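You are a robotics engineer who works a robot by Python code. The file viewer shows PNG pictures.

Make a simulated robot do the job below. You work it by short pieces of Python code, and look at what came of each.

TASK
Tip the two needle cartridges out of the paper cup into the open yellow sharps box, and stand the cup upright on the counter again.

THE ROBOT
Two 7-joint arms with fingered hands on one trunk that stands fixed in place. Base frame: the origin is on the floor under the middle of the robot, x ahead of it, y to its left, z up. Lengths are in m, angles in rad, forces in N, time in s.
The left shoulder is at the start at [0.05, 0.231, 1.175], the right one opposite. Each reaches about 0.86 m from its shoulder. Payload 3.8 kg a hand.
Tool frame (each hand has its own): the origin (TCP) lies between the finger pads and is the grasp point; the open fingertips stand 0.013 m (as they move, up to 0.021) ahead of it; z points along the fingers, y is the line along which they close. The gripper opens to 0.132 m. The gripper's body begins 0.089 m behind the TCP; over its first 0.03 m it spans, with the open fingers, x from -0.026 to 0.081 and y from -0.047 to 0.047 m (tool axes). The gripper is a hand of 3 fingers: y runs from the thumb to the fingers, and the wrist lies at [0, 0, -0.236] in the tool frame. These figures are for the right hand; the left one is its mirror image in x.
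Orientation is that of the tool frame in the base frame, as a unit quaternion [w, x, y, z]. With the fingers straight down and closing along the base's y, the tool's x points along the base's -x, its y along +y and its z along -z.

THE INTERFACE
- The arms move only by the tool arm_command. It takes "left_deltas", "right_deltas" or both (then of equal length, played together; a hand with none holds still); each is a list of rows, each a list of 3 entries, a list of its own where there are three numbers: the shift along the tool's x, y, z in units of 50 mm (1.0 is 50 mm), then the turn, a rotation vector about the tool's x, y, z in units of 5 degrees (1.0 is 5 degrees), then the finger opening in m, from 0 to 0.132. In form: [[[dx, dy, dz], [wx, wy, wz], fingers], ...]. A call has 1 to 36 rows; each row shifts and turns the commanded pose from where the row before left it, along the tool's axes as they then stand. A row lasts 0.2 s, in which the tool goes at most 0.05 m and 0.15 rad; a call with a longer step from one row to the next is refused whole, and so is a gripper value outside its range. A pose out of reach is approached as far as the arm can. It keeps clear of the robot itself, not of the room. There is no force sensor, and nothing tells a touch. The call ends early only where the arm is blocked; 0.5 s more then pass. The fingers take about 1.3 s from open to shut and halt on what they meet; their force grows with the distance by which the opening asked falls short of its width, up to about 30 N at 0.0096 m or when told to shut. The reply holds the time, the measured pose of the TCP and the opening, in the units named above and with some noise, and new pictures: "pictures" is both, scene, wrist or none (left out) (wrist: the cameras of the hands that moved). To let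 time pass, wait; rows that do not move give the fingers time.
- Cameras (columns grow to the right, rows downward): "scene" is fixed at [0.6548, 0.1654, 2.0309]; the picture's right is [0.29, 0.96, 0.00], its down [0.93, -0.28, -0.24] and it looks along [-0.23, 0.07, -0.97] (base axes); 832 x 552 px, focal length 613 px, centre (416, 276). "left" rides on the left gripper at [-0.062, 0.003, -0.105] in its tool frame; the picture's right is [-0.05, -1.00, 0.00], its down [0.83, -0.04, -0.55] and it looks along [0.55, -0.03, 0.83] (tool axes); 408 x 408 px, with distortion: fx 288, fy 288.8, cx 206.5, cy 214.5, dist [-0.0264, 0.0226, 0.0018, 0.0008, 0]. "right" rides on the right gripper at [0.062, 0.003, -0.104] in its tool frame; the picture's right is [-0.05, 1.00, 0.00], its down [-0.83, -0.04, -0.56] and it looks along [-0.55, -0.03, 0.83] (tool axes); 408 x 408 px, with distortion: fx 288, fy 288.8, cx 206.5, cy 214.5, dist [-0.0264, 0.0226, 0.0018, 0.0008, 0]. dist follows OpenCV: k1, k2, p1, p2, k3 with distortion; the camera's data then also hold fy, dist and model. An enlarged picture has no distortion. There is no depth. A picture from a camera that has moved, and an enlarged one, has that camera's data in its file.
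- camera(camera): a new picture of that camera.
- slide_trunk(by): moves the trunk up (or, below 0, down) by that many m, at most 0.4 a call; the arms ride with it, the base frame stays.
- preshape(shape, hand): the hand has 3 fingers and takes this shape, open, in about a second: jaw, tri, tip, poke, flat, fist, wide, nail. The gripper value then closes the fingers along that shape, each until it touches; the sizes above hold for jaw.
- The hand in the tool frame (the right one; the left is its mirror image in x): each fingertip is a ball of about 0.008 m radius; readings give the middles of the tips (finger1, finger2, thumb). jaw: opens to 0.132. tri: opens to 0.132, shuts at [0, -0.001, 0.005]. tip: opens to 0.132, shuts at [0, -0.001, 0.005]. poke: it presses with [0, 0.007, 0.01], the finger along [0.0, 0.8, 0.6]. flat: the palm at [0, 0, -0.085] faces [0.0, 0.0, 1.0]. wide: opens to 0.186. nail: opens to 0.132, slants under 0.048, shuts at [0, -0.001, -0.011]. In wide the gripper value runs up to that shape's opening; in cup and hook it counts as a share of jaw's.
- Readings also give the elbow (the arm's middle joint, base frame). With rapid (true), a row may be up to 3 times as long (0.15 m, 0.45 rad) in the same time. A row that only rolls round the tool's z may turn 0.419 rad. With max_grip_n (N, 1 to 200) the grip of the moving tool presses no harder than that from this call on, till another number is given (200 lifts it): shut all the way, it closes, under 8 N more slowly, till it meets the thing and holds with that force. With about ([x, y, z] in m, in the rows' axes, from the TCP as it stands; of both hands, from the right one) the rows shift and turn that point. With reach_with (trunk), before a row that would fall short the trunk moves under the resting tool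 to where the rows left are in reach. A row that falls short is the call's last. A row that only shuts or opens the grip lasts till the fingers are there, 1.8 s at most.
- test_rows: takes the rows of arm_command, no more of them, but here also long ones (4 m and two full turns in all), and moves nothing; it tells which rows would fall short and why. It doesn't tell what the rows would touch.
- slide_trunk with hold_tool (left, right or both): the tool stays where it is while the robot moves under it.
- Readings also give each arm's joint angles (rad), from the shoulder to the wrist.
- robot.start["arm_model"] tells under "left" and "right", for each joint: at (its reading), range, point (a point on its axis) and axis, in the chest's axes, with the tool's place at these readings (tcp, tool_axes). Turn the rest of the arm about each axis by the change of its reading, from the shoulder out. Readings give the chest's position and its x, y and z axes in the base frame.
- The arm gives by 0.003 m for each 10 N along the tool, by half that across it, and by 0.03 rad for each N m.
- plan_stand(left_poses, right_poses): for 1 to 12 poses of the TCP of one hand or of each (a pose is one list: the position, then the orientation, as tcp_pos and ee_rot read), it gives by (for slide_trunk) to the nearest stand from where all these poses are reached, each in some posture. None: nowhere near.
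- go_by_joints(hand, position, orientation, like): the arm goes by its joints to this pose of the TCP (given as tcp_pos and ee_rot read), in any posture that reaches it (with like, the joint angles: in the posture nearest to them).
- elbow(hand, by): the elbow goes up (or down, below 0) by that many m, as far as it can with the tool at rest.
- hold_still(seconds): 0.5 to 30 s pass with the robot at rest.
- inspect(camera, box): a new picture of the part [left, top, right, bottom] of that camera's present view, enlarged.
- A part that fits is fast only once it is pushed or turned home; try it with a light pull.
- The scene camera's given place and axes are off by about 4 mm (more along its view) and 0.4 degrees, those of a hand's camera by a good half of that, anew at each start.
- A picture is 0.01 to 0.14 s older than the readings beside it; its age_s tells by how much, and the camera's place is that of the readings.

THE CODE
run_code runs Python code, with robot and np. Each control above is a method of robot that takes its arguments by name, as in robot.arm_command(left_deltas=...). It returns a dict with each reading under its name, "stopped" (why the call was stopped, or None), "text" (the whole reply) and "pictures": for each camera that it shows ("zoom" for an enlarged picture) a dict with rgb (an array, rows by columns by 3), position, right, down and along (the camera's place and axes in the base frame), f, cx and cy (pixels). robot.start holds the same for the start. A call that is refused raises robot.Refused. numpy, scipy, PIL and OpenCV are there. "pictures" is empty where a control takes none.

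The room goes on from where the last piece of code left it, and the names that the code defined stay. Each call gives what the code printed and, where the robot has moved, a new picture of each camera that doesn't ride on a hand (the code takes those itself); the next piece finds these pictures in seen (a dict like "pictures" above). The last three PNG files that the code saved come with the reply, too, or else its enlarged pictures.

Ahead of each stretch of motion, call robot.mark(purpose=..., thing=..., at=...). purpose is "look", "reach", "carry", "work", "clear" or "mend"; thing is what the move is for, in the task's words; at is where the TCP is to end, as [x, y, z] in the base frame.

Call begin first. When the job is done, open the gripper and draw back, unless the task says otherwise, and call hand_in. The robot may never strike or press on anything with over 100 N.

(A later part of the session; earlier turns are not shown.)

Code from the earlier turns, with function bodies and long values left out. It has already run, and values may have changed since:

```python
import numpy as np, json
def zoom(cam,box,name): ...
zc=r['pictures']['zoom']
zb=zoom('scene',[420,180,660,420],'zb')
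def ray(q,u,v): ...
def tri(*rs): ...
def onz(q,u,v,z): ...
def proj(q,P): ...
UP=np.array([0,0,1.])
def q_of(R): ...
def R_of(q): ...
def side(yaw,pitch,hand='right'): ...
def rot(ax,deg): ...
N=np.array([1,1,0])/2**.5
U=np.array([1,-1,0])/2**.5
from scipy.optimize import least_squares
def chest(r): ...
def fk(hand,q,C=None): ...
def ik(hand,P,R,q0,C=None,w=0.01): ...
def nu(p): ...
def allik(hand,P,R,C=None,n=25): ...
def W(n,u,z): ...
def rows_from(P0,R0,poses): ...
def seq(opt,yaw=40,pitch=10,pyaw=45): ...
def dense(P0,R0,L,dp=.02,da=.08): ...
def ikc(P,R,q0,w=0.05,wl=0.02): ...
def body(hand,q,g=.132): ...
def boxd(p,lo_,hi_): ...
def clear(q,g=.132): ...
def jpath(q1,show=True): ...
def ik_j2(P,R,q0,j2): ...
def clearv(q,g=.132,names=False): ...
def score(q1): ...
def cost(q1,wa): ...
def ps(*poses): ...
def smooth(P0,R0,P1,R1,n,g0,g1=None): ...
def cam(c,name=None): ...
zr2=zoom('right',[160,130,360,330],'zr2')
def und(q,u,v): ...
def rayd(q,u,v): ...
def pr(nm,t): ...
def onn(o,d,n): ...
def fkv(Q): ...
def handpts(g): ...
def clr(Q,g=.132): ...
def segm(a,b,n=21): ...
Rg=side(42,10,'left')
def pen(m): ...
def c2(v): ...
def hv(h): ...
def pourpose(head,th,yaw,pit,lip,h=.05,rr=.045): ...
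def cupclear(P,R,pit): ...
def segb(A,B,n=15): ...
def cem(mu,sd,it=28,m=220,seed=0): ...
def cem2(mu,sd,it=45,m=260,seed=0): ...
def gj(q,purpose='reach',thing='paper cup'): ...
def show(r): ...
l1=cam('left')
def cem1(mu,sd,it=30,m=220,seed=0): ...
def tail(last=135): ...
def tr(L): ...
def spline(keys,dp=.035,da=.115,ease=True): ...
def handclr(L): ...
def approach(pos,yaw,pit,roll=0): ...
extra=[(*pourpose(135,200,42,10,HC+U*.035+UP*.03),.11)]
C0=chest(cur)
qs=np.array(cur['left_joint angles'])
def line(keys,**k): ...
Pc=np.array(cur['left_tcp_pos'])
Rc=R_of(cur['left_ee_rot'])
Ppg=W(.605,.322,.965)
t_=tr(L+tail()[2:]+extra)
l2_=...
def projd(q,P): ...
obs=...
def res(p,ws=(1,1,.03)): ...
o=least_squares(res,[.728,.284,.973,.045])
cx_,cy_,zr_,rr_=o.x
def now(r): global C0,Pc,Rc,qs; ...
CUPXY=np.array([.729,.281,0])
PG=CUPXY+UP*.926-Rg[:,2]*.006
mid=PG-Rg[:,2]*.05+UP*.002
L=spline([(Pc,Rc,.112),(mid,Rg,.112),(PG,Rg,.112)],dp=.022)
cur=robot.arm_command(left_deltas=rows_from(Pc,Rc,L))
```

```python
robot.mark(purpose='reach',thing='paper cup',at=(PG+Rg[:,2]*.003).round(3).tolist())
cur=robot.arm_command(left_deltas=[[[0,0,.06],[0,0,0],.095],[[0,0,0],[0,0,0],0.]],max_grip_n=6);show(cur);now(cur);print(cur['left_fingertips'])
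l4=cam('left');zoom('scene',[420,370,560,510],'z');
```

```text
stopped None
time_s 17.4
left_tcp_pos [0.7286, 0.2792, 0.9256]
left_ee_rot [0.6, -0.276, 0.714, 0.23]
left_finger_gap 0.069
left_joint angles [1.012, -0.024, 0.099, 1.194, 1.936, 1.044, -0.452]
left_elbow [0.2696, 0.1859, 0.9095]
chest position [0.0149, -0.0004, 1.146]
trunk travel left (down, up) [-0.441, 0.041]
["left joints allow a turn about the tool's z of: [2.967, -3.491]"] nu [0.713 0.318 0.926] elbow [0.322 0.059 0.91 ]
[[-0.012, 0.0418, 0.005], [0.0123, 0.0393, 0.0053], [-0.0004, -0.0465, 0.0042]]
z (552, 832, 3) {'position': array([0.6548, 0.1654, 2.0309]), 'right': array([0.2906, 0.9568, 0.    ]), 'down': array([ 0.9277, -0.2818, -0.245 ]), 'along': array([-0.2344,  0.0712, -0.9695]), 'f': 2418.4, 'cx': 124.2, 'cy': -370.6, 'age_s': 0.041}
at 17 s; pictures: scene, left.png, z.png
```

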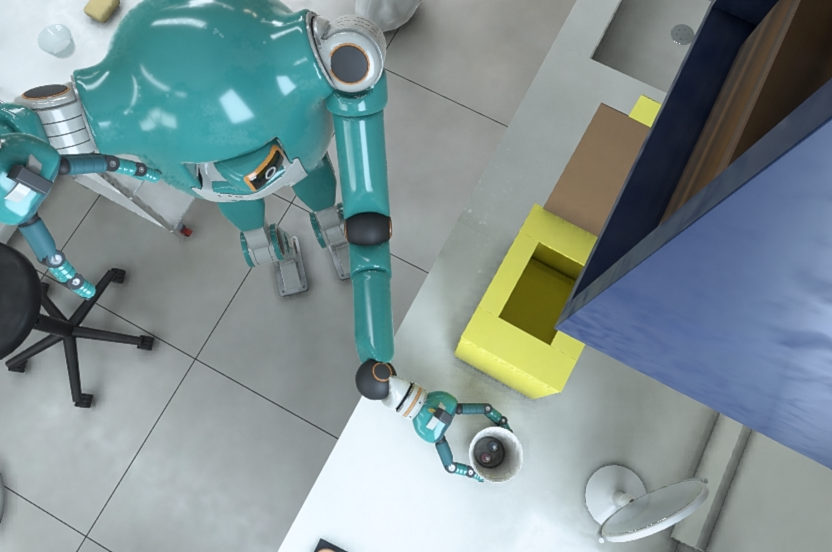

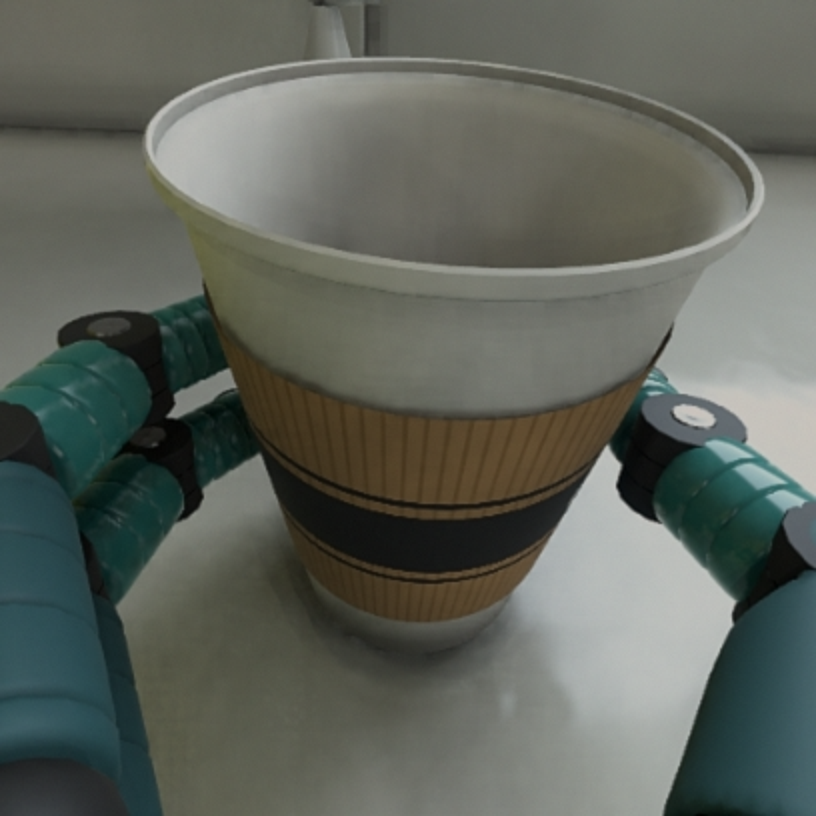

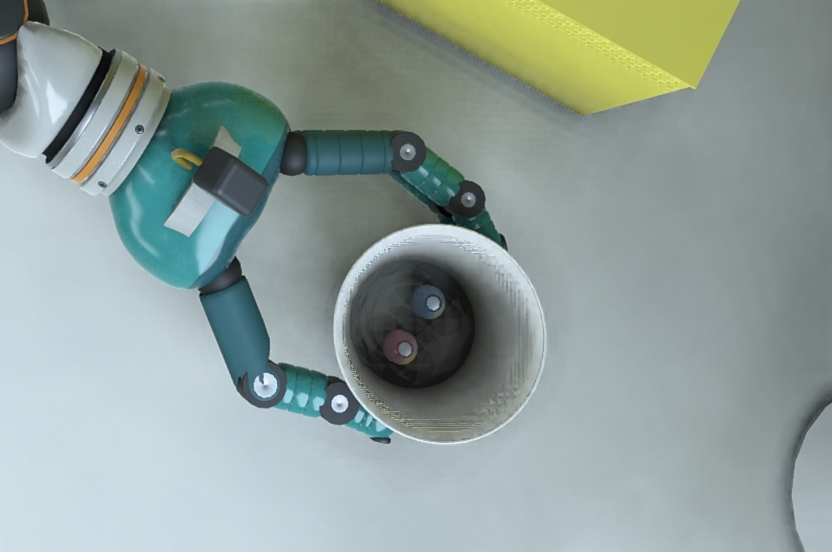

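```python
pts4=np.array([(144,148),(764,192),(415,58),(520,274),(250,235),(690,255),(250,72),(650,93)])/2
def res4(p):
    o=[]
    for u,v in pts4:
        oo,d=rayd(l4,u,v);X=oo+d*(p[2]-oo[2])/d[2];o.append(1000*(np.hypot(*(X[:2]-p[:2]))-.0457))
    return o
o=least_squares(res4,[.73,.28,.976]);print(o.x.round(4),np.round(o.fun,1))
PGr,RGr=Pc.copy(),Rc.copy();RIM=o.x.copy();print('rim in tool',(RGr.T@(RIM-PGr)).round(4))
HC=W(.658,.071,1.097)
def pour(th,u,z,n=.658):
    T=rot(np.cross(UP,-U),th);off=T@(RIM-PGr-U*.0457);P=W(n,u,0)-off;P[2]=z
    return P,T@RGr,0.
def heldclr(L):
    out=[]
    for P,R,g in L:
        T=R@RGr.T;a=np.linspace(0,6.28,24,endpoint=False);ring=np.c_[np.cos(a),np.sin(a),0*a]
        cp=np.r_[RIM-PGr+ring*.046,RIM-PGr-UP*.055+ring*.039,RIM-PGr-UP*.11+ring*.031]@T.T+P
        hp=np.array([(x,y,z) for x in(-.012,.012) for y,z in((.042,.005),(.053,-.018),(.061,-.045),(.047,-.068),(.03,-.092))]+[(0,-.047,.004),(0,-.065,-.045),(0,0,-.125),(0,0,-.18),(0,0,-.236),(-.066,0,-.108)]);hr=np.r_[[.011]*12,.047,.04,.045,.024]
        p=np.r_[cp,P+hp@R.T];rr=np.r_[np.zeros(len(cp)),hr];pn=np.c_[p@N,p@U,p[:,2]]
        bd=lambda a,b:(np.linalg.norm(np.maximum(np.maximum(np.array(a)-pn,pn-np.array(b)),0),axis=-1)-rr)
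        b=bd([.574,-.06,.86],[.752,.198,1.098]);out.append((b[:len(cp)].min(),b[len(cp):].min(),bd([.645,-.7,1.43],[1.1,.205,2.2]).min()))
    return np.array(out).round(3)
keys=[(PGr,RGr,0),(PGr+UP*.07,RGr,0),(W(.69,.305,1.13),RGr,0),(W(.665,.24,1.195),rot(np.cross(UP,-U),22)@RGr,0),pour(60,.10,1.192)]
Lc=spline(keys,dp=.028,da=.09);Lc=[(P,R,0.) for P,R,g in Lc]
Lp=[pour(th,.10,1.188) for th in (75,90,105,120,135)]
for (P,R,g),c in zip(Lc+Lp,heldclr(Lc+Lp)):
    T=R@RGr.T;print(nu(P),round(np.degrees(np.arccos(T[2,2]))),c,'lip',nu(P+T@(RIM-PGr-U*.0457)))
print(robot.test_rows(left_deltas=rows_from(Pc,Rc,Lc+Lp))['text'])
```

```text
[0.7347 0.2764 0.9775] [-0.2 -1.9 -0.2  0.3  1.3 -0.2 -1.   1.7]
rim in tool [-0.0515 -0.0063 -0.0064]
[0.713 0.318 0.935] 0 [0.08  0.045 0.402] lip [0.715 0.278 0.987]
[0.713 0.318 0.955] 0 [0.08  0.045 0.383] lip [0.716 0.278 1.007]
[0.713 0.318 0.982] 0 [0.08  0.045 0.357] lip [0.715 0.278 1.034]
[0.712 0.318 1.008] 0 [0.081 0.046 0.332] lip [0.714 0.279 1.06 ]
[0.709 0.318 1.035] 1 [0.082 0.046 0.308] lip [0.711 0.28  1.088]
[0.705 0.318 1.061] 2 [0.084 0.046 0.283] lip [0.707 0.28  1.114]
[0.7   0.316 1.088] 2 [0.085 0.044 0.259] lip [0.703 0.278 1.141]
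[0.694 0.311 1.113] 1 [0.081 0.04  0.235] lip [0.697 0.273 1.166]
[0.688 0.301 1.137] 1 [0.079 0.042 0.21 ] lip [0.69  0.261 1.188]
[0.681 0.287 1.158] 5 [0.07  0.046 0.186] lip [0.683 0.243 1.206]
[0.675 0.272 1.173] 10 [0.062 0.05  0.169] lip [0.677 0.224 1.217]
[0.67  0.258 1.184] 15 [0.057 0.053 0.158] lip [0.673 0.207 1.224]
[0.666 0.245 1.192] 20 [0.054 0.057 0.153] lip [0.669 0.19  1.228]
[0.663 0.232 1.199] 25 [0.052 0.059 0.151] lip [0.665 0.174 1.229]
[0.66  0.22  1.203] 30 [0.052 0.059 0.152] lip [0.662 0.16  1.228]
[0.658 0.209 1.205] 35 [0.051 0.057 0.153] lip [0.66  0.147 1.225]
[0.657 0.199 1.205] 40 [0.051 0.053 0.151] lip [0.659 0.135 1.22 ]
[0.656 0.189 1.204] 45 [0.049 0.047 0.152] lip [0.658 0.125 1.213]
[0.655 0.181 1.201] 50 [0.048 0.041 0.156] lip [0.658 0.116 1.204]
[0.655 0.173 1.197] 55 [0.046 0.034 0.16 ] lip [0.658 0.108 1.195]
[0.656 0.167 1.194] 58 [0.044 0.029 0.165] lip [0.658 0.102 1.187]
[0.656 0.165 1.192] 60 [0.044 0.026 0.167] lip [0.658 0.1   1.184]
[0.656 0.16  1.188] 75 [0.053 0.017 0.172] lip [0.658 0.1   1.163]
[0.656 0.152 1.188] 90 [0.05  0.016 0.172] lip [0.658 0.1   1.149]
[0.656 0.14  1.188] 105 [0.038 0.013 0.176] lip [0.658 0.1   1.137]
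[0.656 0.125 1.188] 120 [0.03  0.015 0.181] lip [0.658 0.1   1.128]
[0.656 0.109 1.188] 135 [0.025 0.006 0.175] lip [0.658 0.1   1.123]
every row is in reach
left fingertips at the last pose, as now bent (base frame): [[0.562, 0.377, 1.152], [0.57, 0.363, 1.17], [0.519, 0.409, 1.221]]
at 17 s; pictures: scene
```

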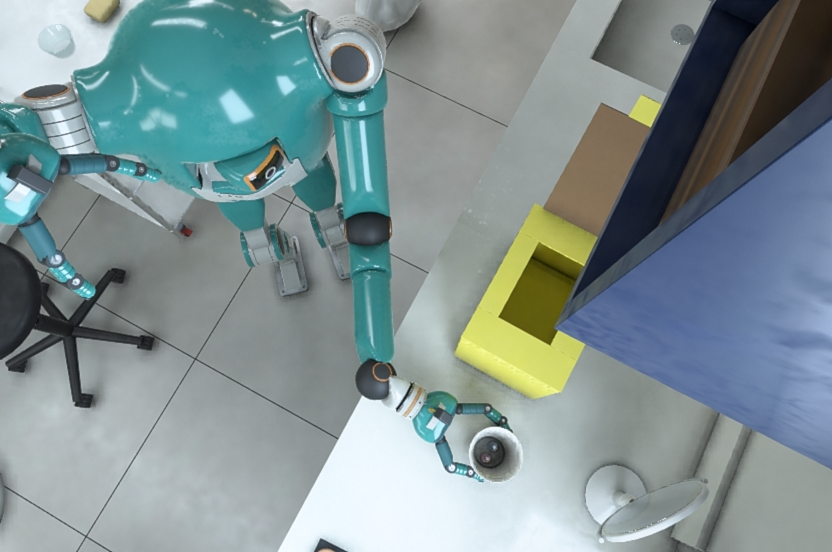

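```python
robot.mark(purpose='carry',thing='paper cup with the needle cartridges',at=Lc[-1][0].round(3).tolist())
cur=robot.arm_command(left_deltas=rows_from(Pc,Rc,Lc));show(cur);now(cur);print(cur['left_fingertips'],Lc[-1][0].round(4))
l5=cam('left');z5=zoom('scene',[430,220,630,400],'z');zr5=zoom('right',[200,160,360,320],'zr')
```

```text
stopped None
time_s 22.3
left_tcp_pos [0.579, 0.3472, 1.1922]
left_ee_rot [0.676, -0.53, 0.49, -0.149]
left_finger_gap 0.0624
left_joint angles [1.121, -0.152, 0.374, 2.189, 2.372, 1.246, -0.583]
left_elbow [0.2799, 0.1431, 0.933]
chest position [0.0142, 0.0006, 1.1454]
trunk travel left (down, up) [-0.441, 0.041]
["left joints allow a turn about the tool's z of: [3.316, -3.84]"] nu [0.655 0.164 1.192] elbow [0.299 0.097 0.933]
[[-0.012, 0.0385, 0.0049], [0.0122, 0.0366, 0.0051], [0.0001, -0.0421, 0.0055]] [0.5801 0.3472 1.192 ]
z (552, 832, 3) {'position': array([0.6548, 0.1654, 2.0309]), 'right': array([0.2906, 0.9568, 0.    ]), 'down': array([ 0.9277, -0.2818, -0.245 ]), 'along': array([-0.2344,  0.0712, -0.9695]), 'f': 1881.0, 'cx': 66.4, 'cy': 171.7, 'age_s': 0.031}
zr (408, 408, 3) {'position': array([ 0.2798, -0.1765,  1.4356]), 'right': array([-0.759 ,  0.6506,  0.0262]), 'down': array([0.3282, 0.3476, 0.8783]), 'along': array([ 0.5623,  0.6753, -0.4773]), 'f': 730.6, 'cx': 16.5, 'cy': 139.6, 'age_s': 0.044}
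at 22 s; pictures: scene, left.png, z.png, zr.png
```

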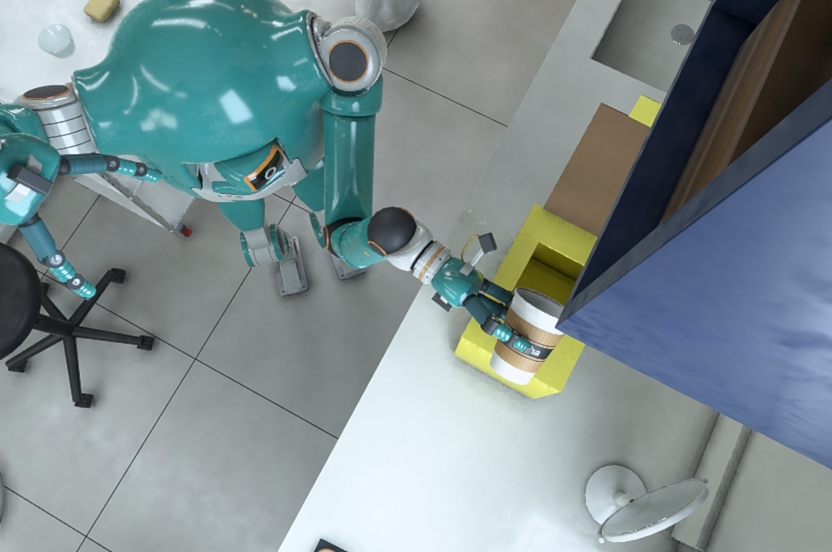

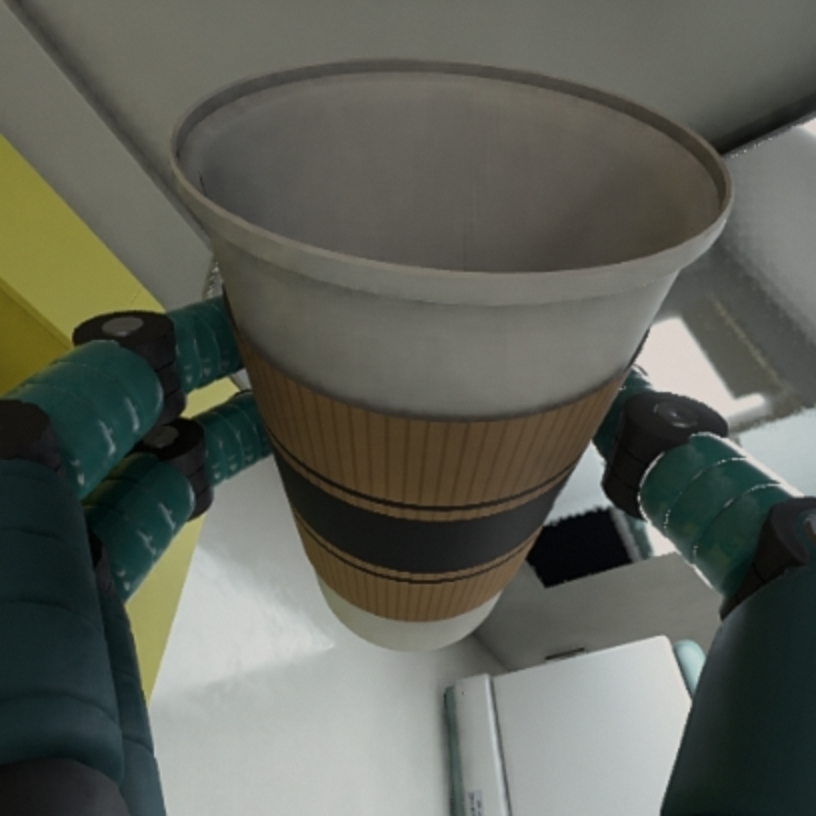

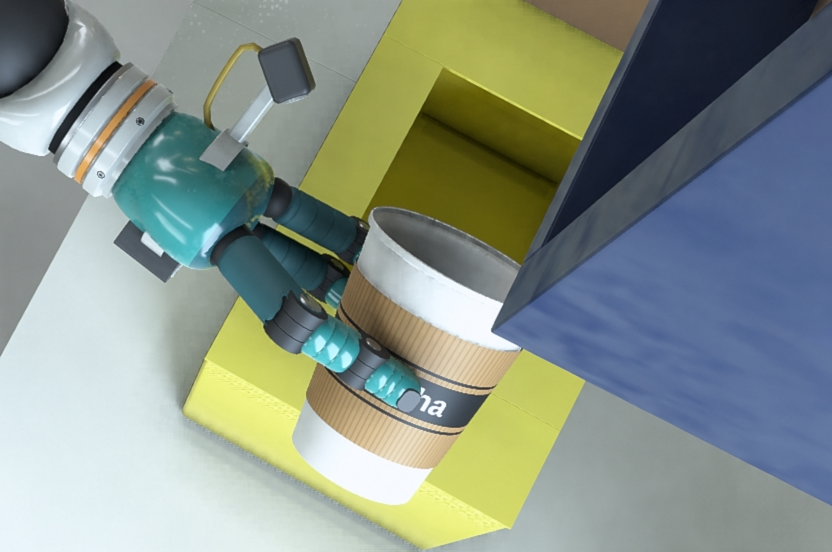

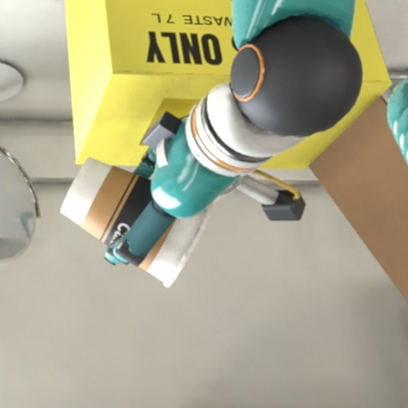

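```python
ths=[62,66,71,76,81,85,89,93,97,101,105,109,113,117,121,125,129,133,136,138,138,138]
Lp=[pour(th,float(np.interp(th,[60,90,138],[.10,.102,.094])),float(np.interp(th,[60,75,110,138],[1.192,1.189,1.189,1.199]))) for th in ths]
print(heldclr(Lp).min(0));t_=tr(Lp);print(t_)
assert 'every' in t_
robot.mark(purpose='work',thing='tip the needle cartridges into the sharps box',at=Lp[-1][0].round(3).tolist())
cur=robot.arm_command(left_deltas=rows_from(Pc,Rc,Lp),max_grip_n=3);show(cur);now(cur);print(cur['left_fingertips'],Lp[-1][0].round(4))
l6=cam('left');z6=zoom('scene',[470,225,610,365],'z');zr6=zoom('right',[200,160,360,320],'zr')
```

```text
[0.034 0.014 0.163]
every row is in reach
stopped None
time_s 26.8
left_tcp_pos [0.5358, 0.393, 1.1977]
left_ee_rot [-0.503, 0.649, -0.008, 0.571]
left_finger_gap 0.0633
left_joint angles [0.969, -0.173, 0.419, 2.306, 2.388, 0.986, 0.778]
left_elbow [0.246, 0.1525, 0.8987]
chest position [0.0139, 0.0007, 1.1459]
trunk travel left (down, up) [-0.441, 0.041]
["left joints allow a turn about the tool's z of: [5.061, -2.443]"] nu [0.657 0.101 1.198] elbow [0.282 0.066 0.899]
[[-0.012, 0.0385, 0.0049], [0.0122, 0.0366, 0.0051], [-0.0003, -0.0444, 0.0045]] [0.534  0.3933 1.199 ]
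z (552, 832, 3) {'position': array([0.6548, 0.1654, 2.0309]), 'right': array([0.2906, 0.9568, 0.    ]), 'down': array([ 0.9277, -0.2818, -0.245 ]), 'along': array([-0.2344,  0.0712, -0.9695]), 'f': 2418.4, 'cx': -72.9, 'cy': 201.1, 'age_s': 0.036}
zr (408, 408, 3) {'position': array([ 0.2798, -0.1764,  1.4357]), 'right': array([-0.759 ,  0.6506,  0.026 ]), 'down': array([0.328 , 0.3477, 0.8783]), 'along': array([ 0.5624,  0.6752, -0.4773]), 'f': 730.6, 'cx': 16.5, 'cy': 139.6, 'age_s': 0.048}
at 27 s; pictures: scene, left.png, z.png, zr.png
```

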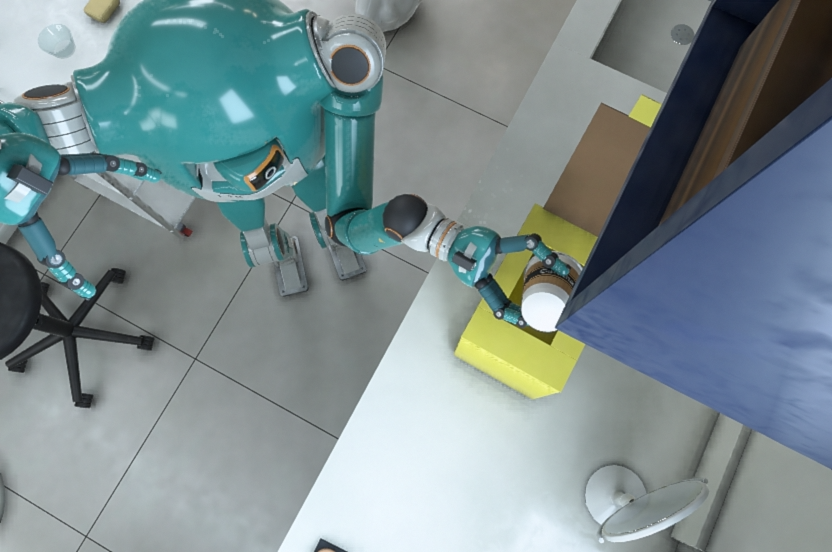

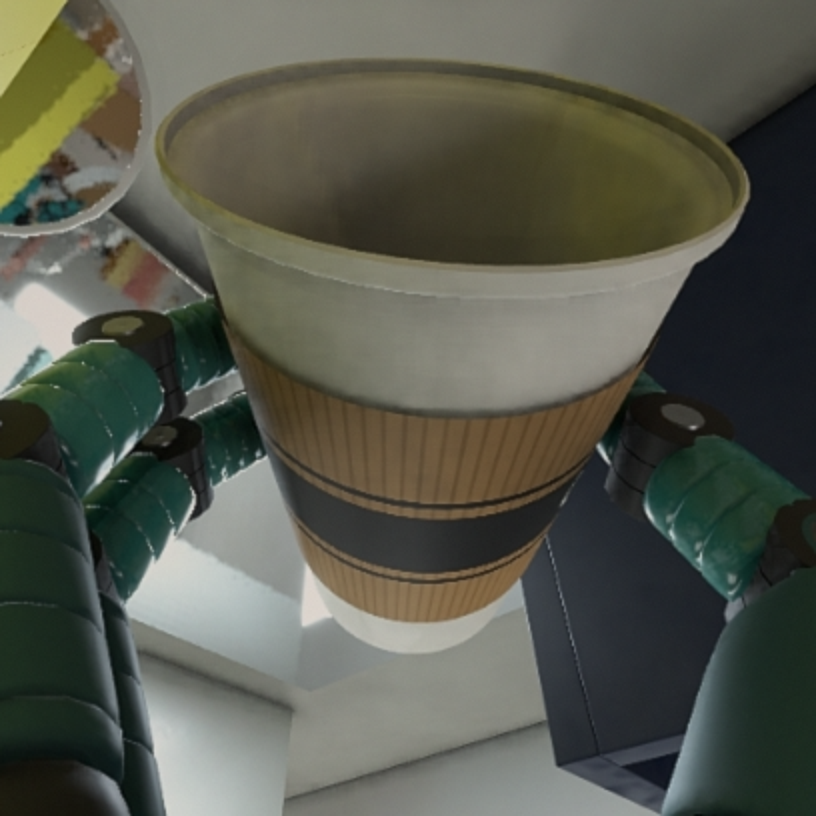

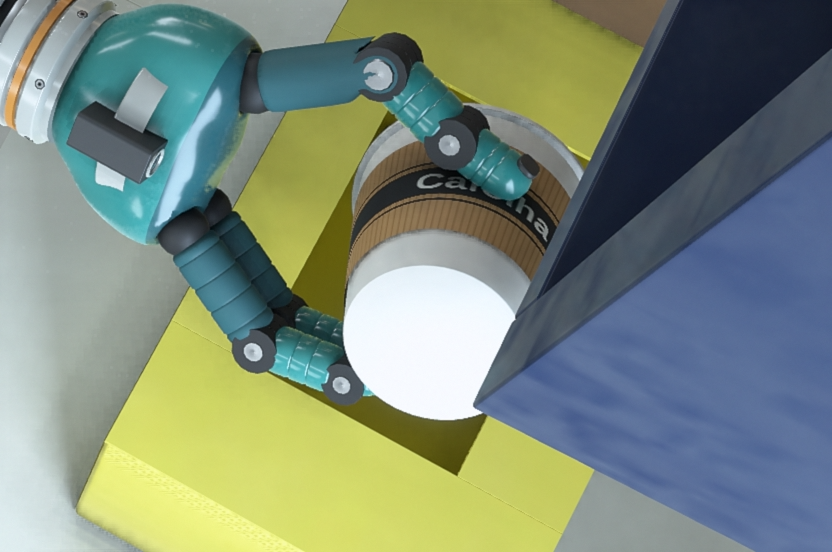

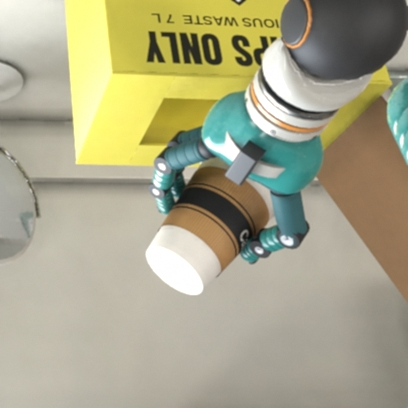

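```python
PS=PGr+np.array([-.004,.003,0.])
keys=[(Pc,Rc,0),pour(105,.10,1.194),pour(65,.104,1.196),(W(.665,.245,1.195),rot(np.cross(UP,-U),22)@RGr,0),(W(.69,.305,1.13),RGr,0),(PS+UP*.075,RGr,0),(PS+UP*.016,RGr,0)]
Lb=[(P,R,0.) for P,R,g in spline(keys,dp=.034,da=.135)]
Lb+=[(PS+UP*d,RGr,0.) for d in (.008,.003,0.)]
print(len(Lb),heldclr(Lb).min(0));rows=rows_from(Pc,Rc,Lb);print(max(np.linalg.norm(r_[1]) for r_ in rows)*5,max(np.linalg.norm(r_[0]) for r_ in rows)*50)
print([round(P[2],3) for P,_,_ in Lb[-9:]])
t_=tr(Lb);print(t_)
assert 'every' in t_ and len(Lb)<=36 and heldclr(Lb).min()>.012
robot.mark(purpose='carry',thing='paper cup back onto the counter',at=PS.round(3).tolist())
cur=robot.arm_command(left_deltas=rows);show(cur);now(cur);print(PS.round(4))
l7_=cam('left');z7=zoom('scene',[440,390,560,510],'z');z8=zoom('scene',[490,235,590,350],'zbox')
```

```text
29 [0.035 0.015 0.149]
7.600070871012255 33.39877663282749
[np.float64(1.078), np.float64(1.045), np.float64(1.012), np.float64(0.978), np.float64(0.953), np.float64(0.942), np.float64(0.934), np.float64(0.929), np.float64(0.926)]
every row is in reach
stopped None
time_s 33.1
left_tcp_pos [0.7217, 0.2804, 0.926]
left_ee_rot [0.599, -0.274, 0.716, 0.232]
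left_finger_gap 0.063
left_joint angles [1.021, 0.246, -0.311, 1.239, 2.279, 1.304, -0.321]
left_elbow [0.2853, 0.2566, 0.9187]
chest position [0.0143, 0.0006, 1.1453]
trunk travel left (down, up) [-0.441, 0.041]
["left joints allow a turn about the tool's z of: [2.967, -3.491]"] nu [0.709 0.312 0.926] elbow [0.383 0.02  0.919]
[0.7246 0.2822 0.9256]
z (552, 832, 3) {'position': array([0.6548, 0.1654, 2.0309]), 'right': array([0.2906, 0.9568, 0.    ]), 'down': array([ 0.9277, -0.2818, -0.245 ]), 'along': array([-0.2344,  0.0712, -0.9695]), 'f': 2821.5, 'cx': 29.6, 'cy': -524.4, 'age_s': 0.048}
zbox (552, 832, 3) {'position': array([0.6548, 0.1654, 2.0309]), 'right': array([0.2906, 0.9568, 0.    ]), 'down': array([ 0.9277, -0.2818, -0.245 ]), 'along': array([-0.2344,  0.0712, -0.9695]), 'f': 2944.2, 'cx': -179.2, 'cy': 196.8, 'age_s': 0.048}
at 33 s; pictures: scene, left.png, z.png, zbox.png
```

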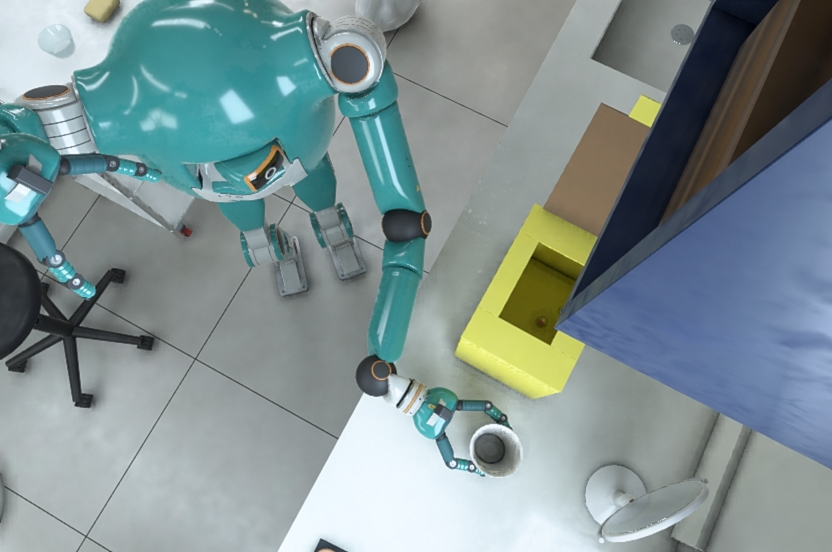

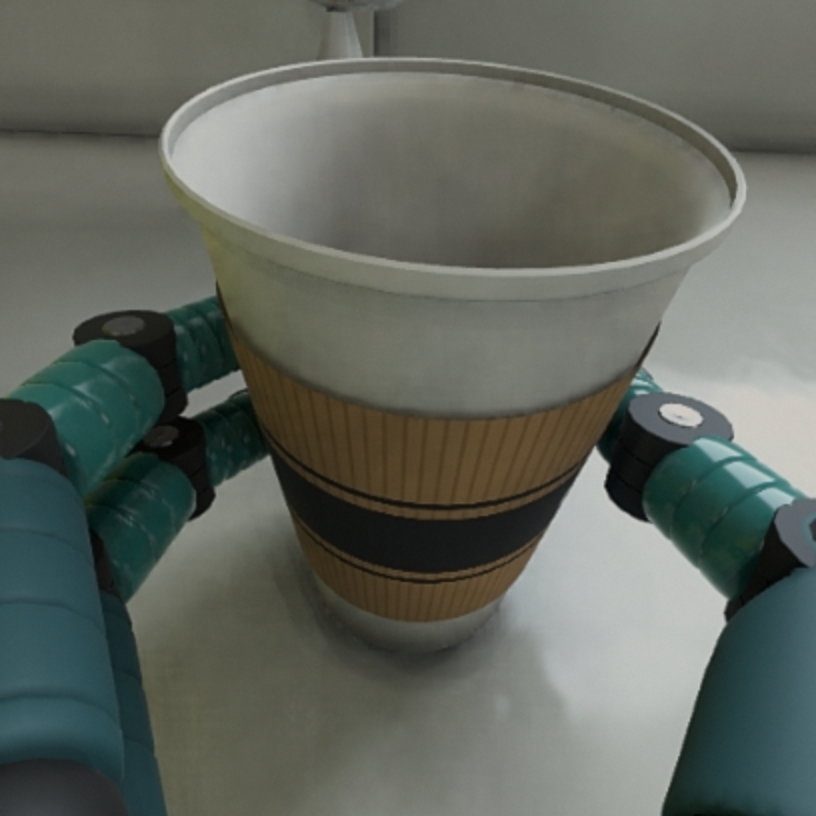

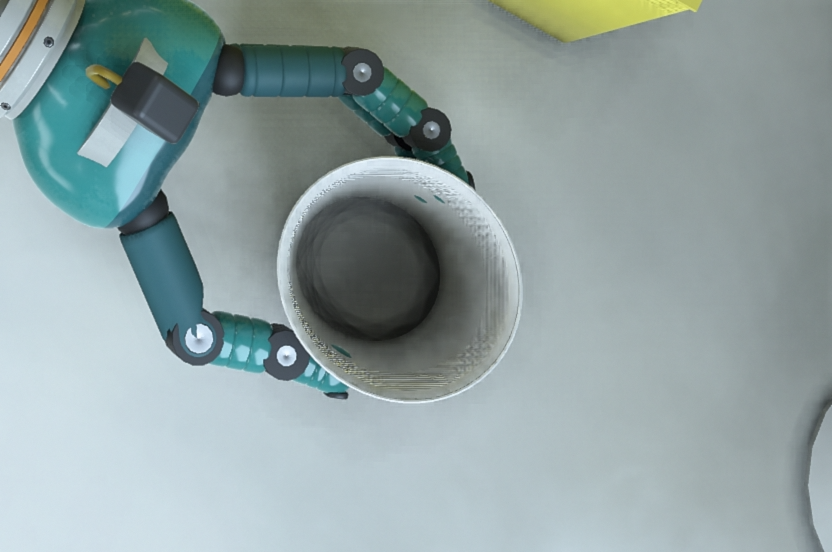

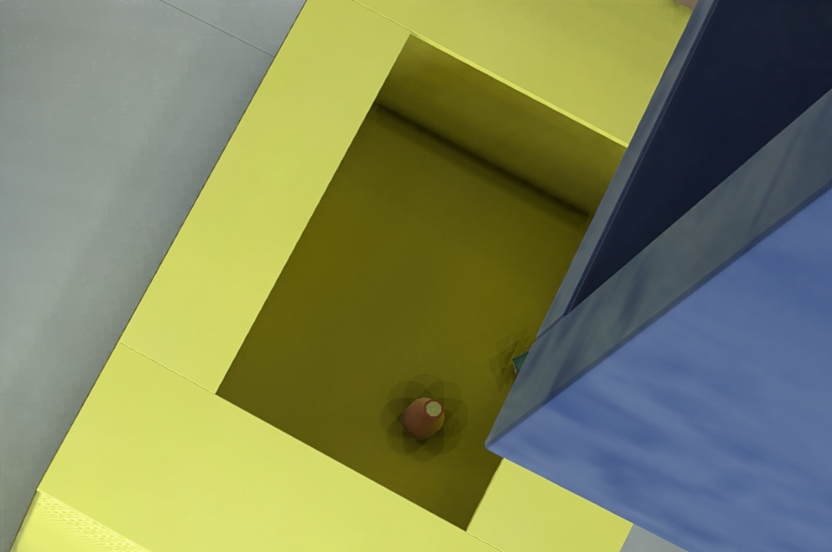

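```python
PE=W(.585,.325,.985)
Lr=[(Pc,Rc,.112)]+[(P,R,.112) for P,R,g in spline([(Pc,Rc,0),(Pc-Rc[:,2]*.055,Rc,0),(PE,Rc,0)],dp=.028)]
print(handclr(Lr),tr(Lr))
robot.mark(purpose='clear',thing='paper cup',at=PE.round(3).tolist())
rows=rows_from(Pc,Rc,Lr);rows[0]=[[0,0,0],[0,0,0],.112]
cur=robot.arm_command(left_deltas=rows);show(cur);now(cur)
l8=cam('left');z9=zoom('scene',[440,390,560,510],'z');z10=zoom('scene',[515,285,585,345],'zbox')
```

```text
[0.034 0.387 0.035 0.   ] every row is in reach
stopped None
time_s 36.4
left_tcp_pos [0.644, 0.1836, 0.9846]
left_ee_rot [0.599, -0.274, 0.716, 0.233]
left_finger_gap 0.1115
left_joint angles [0.997, 0.11, -0.422, 1.553, 2.185, 1.618, -0.508]
left_elbow [0.2711, 0.214, 0.9026]
chest position [0.014, 0.0005, 1.1456]
trunk travel left (down, up) [-0.441, 0.041]
["left joints allow a turn about the tool's z of: [2.967, -3.665]"] nu [0.585 0.326 0.985] elbow [0.343 0.04  0.903]
z (552, 832, 3) {'position': array([0.6548, 0.1654, 2.0309]), 'right': array([0.2906, 0.9568, 0.    ]), 'down': array([ 0.9277, -0.2818, -0.245 ]), 'along': array([-0.2344,  0.0712, -0.9695]), 'f': 2821.5, 'cx': 29.6, 'cy': -524.4, 'age_s': 0.047}
zbox (552, 832, 3) {'position': array([0.6548, 0.1654, 2.0309]), 'right': array([0.2906, 0.9568, 0.    ]), 'down': array([ 0.9277, -0.2818, -0.245 ]), 'along': array([-0.2344,  0.0712, -0.9695]), 'f': 5643.0, 'cx': -816.8, 'cy': -82.8, 'age_s': 0.047}
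at 36 s; pictures: scene, left.png, z.png, zbox.png
```

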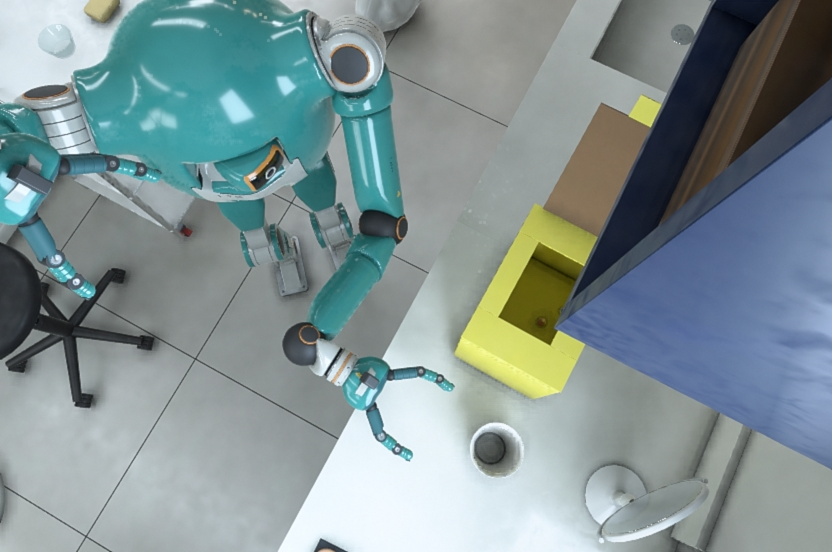

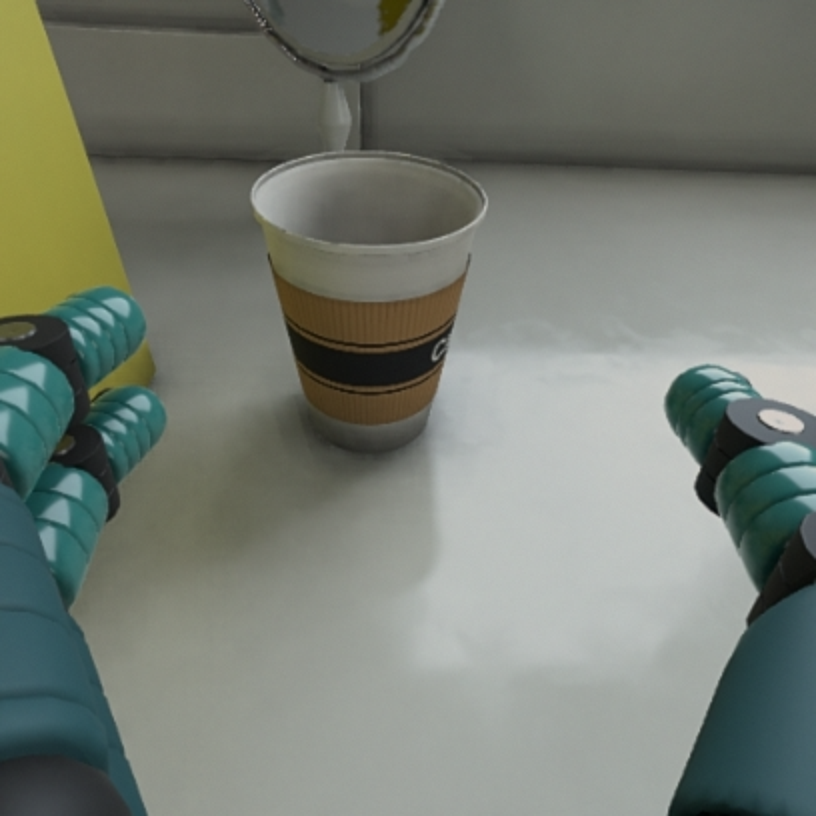

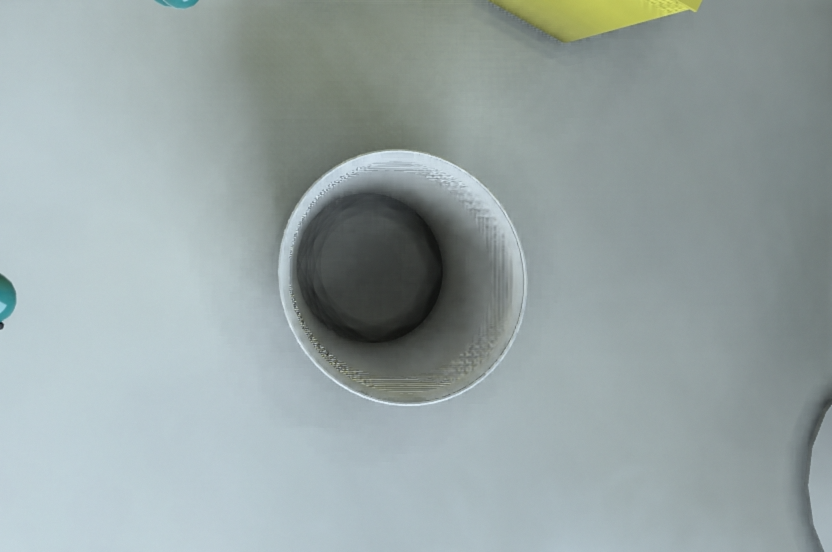

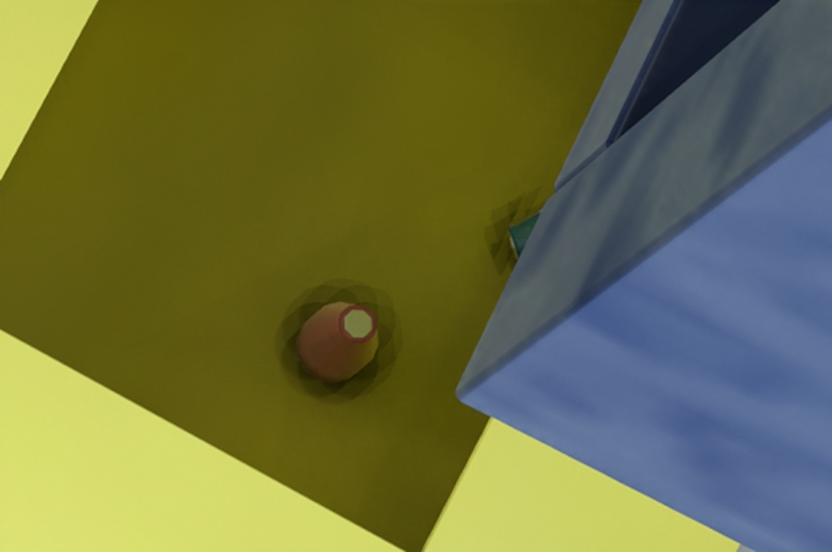

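Request:
hand_in()

```text
Handed in.
```

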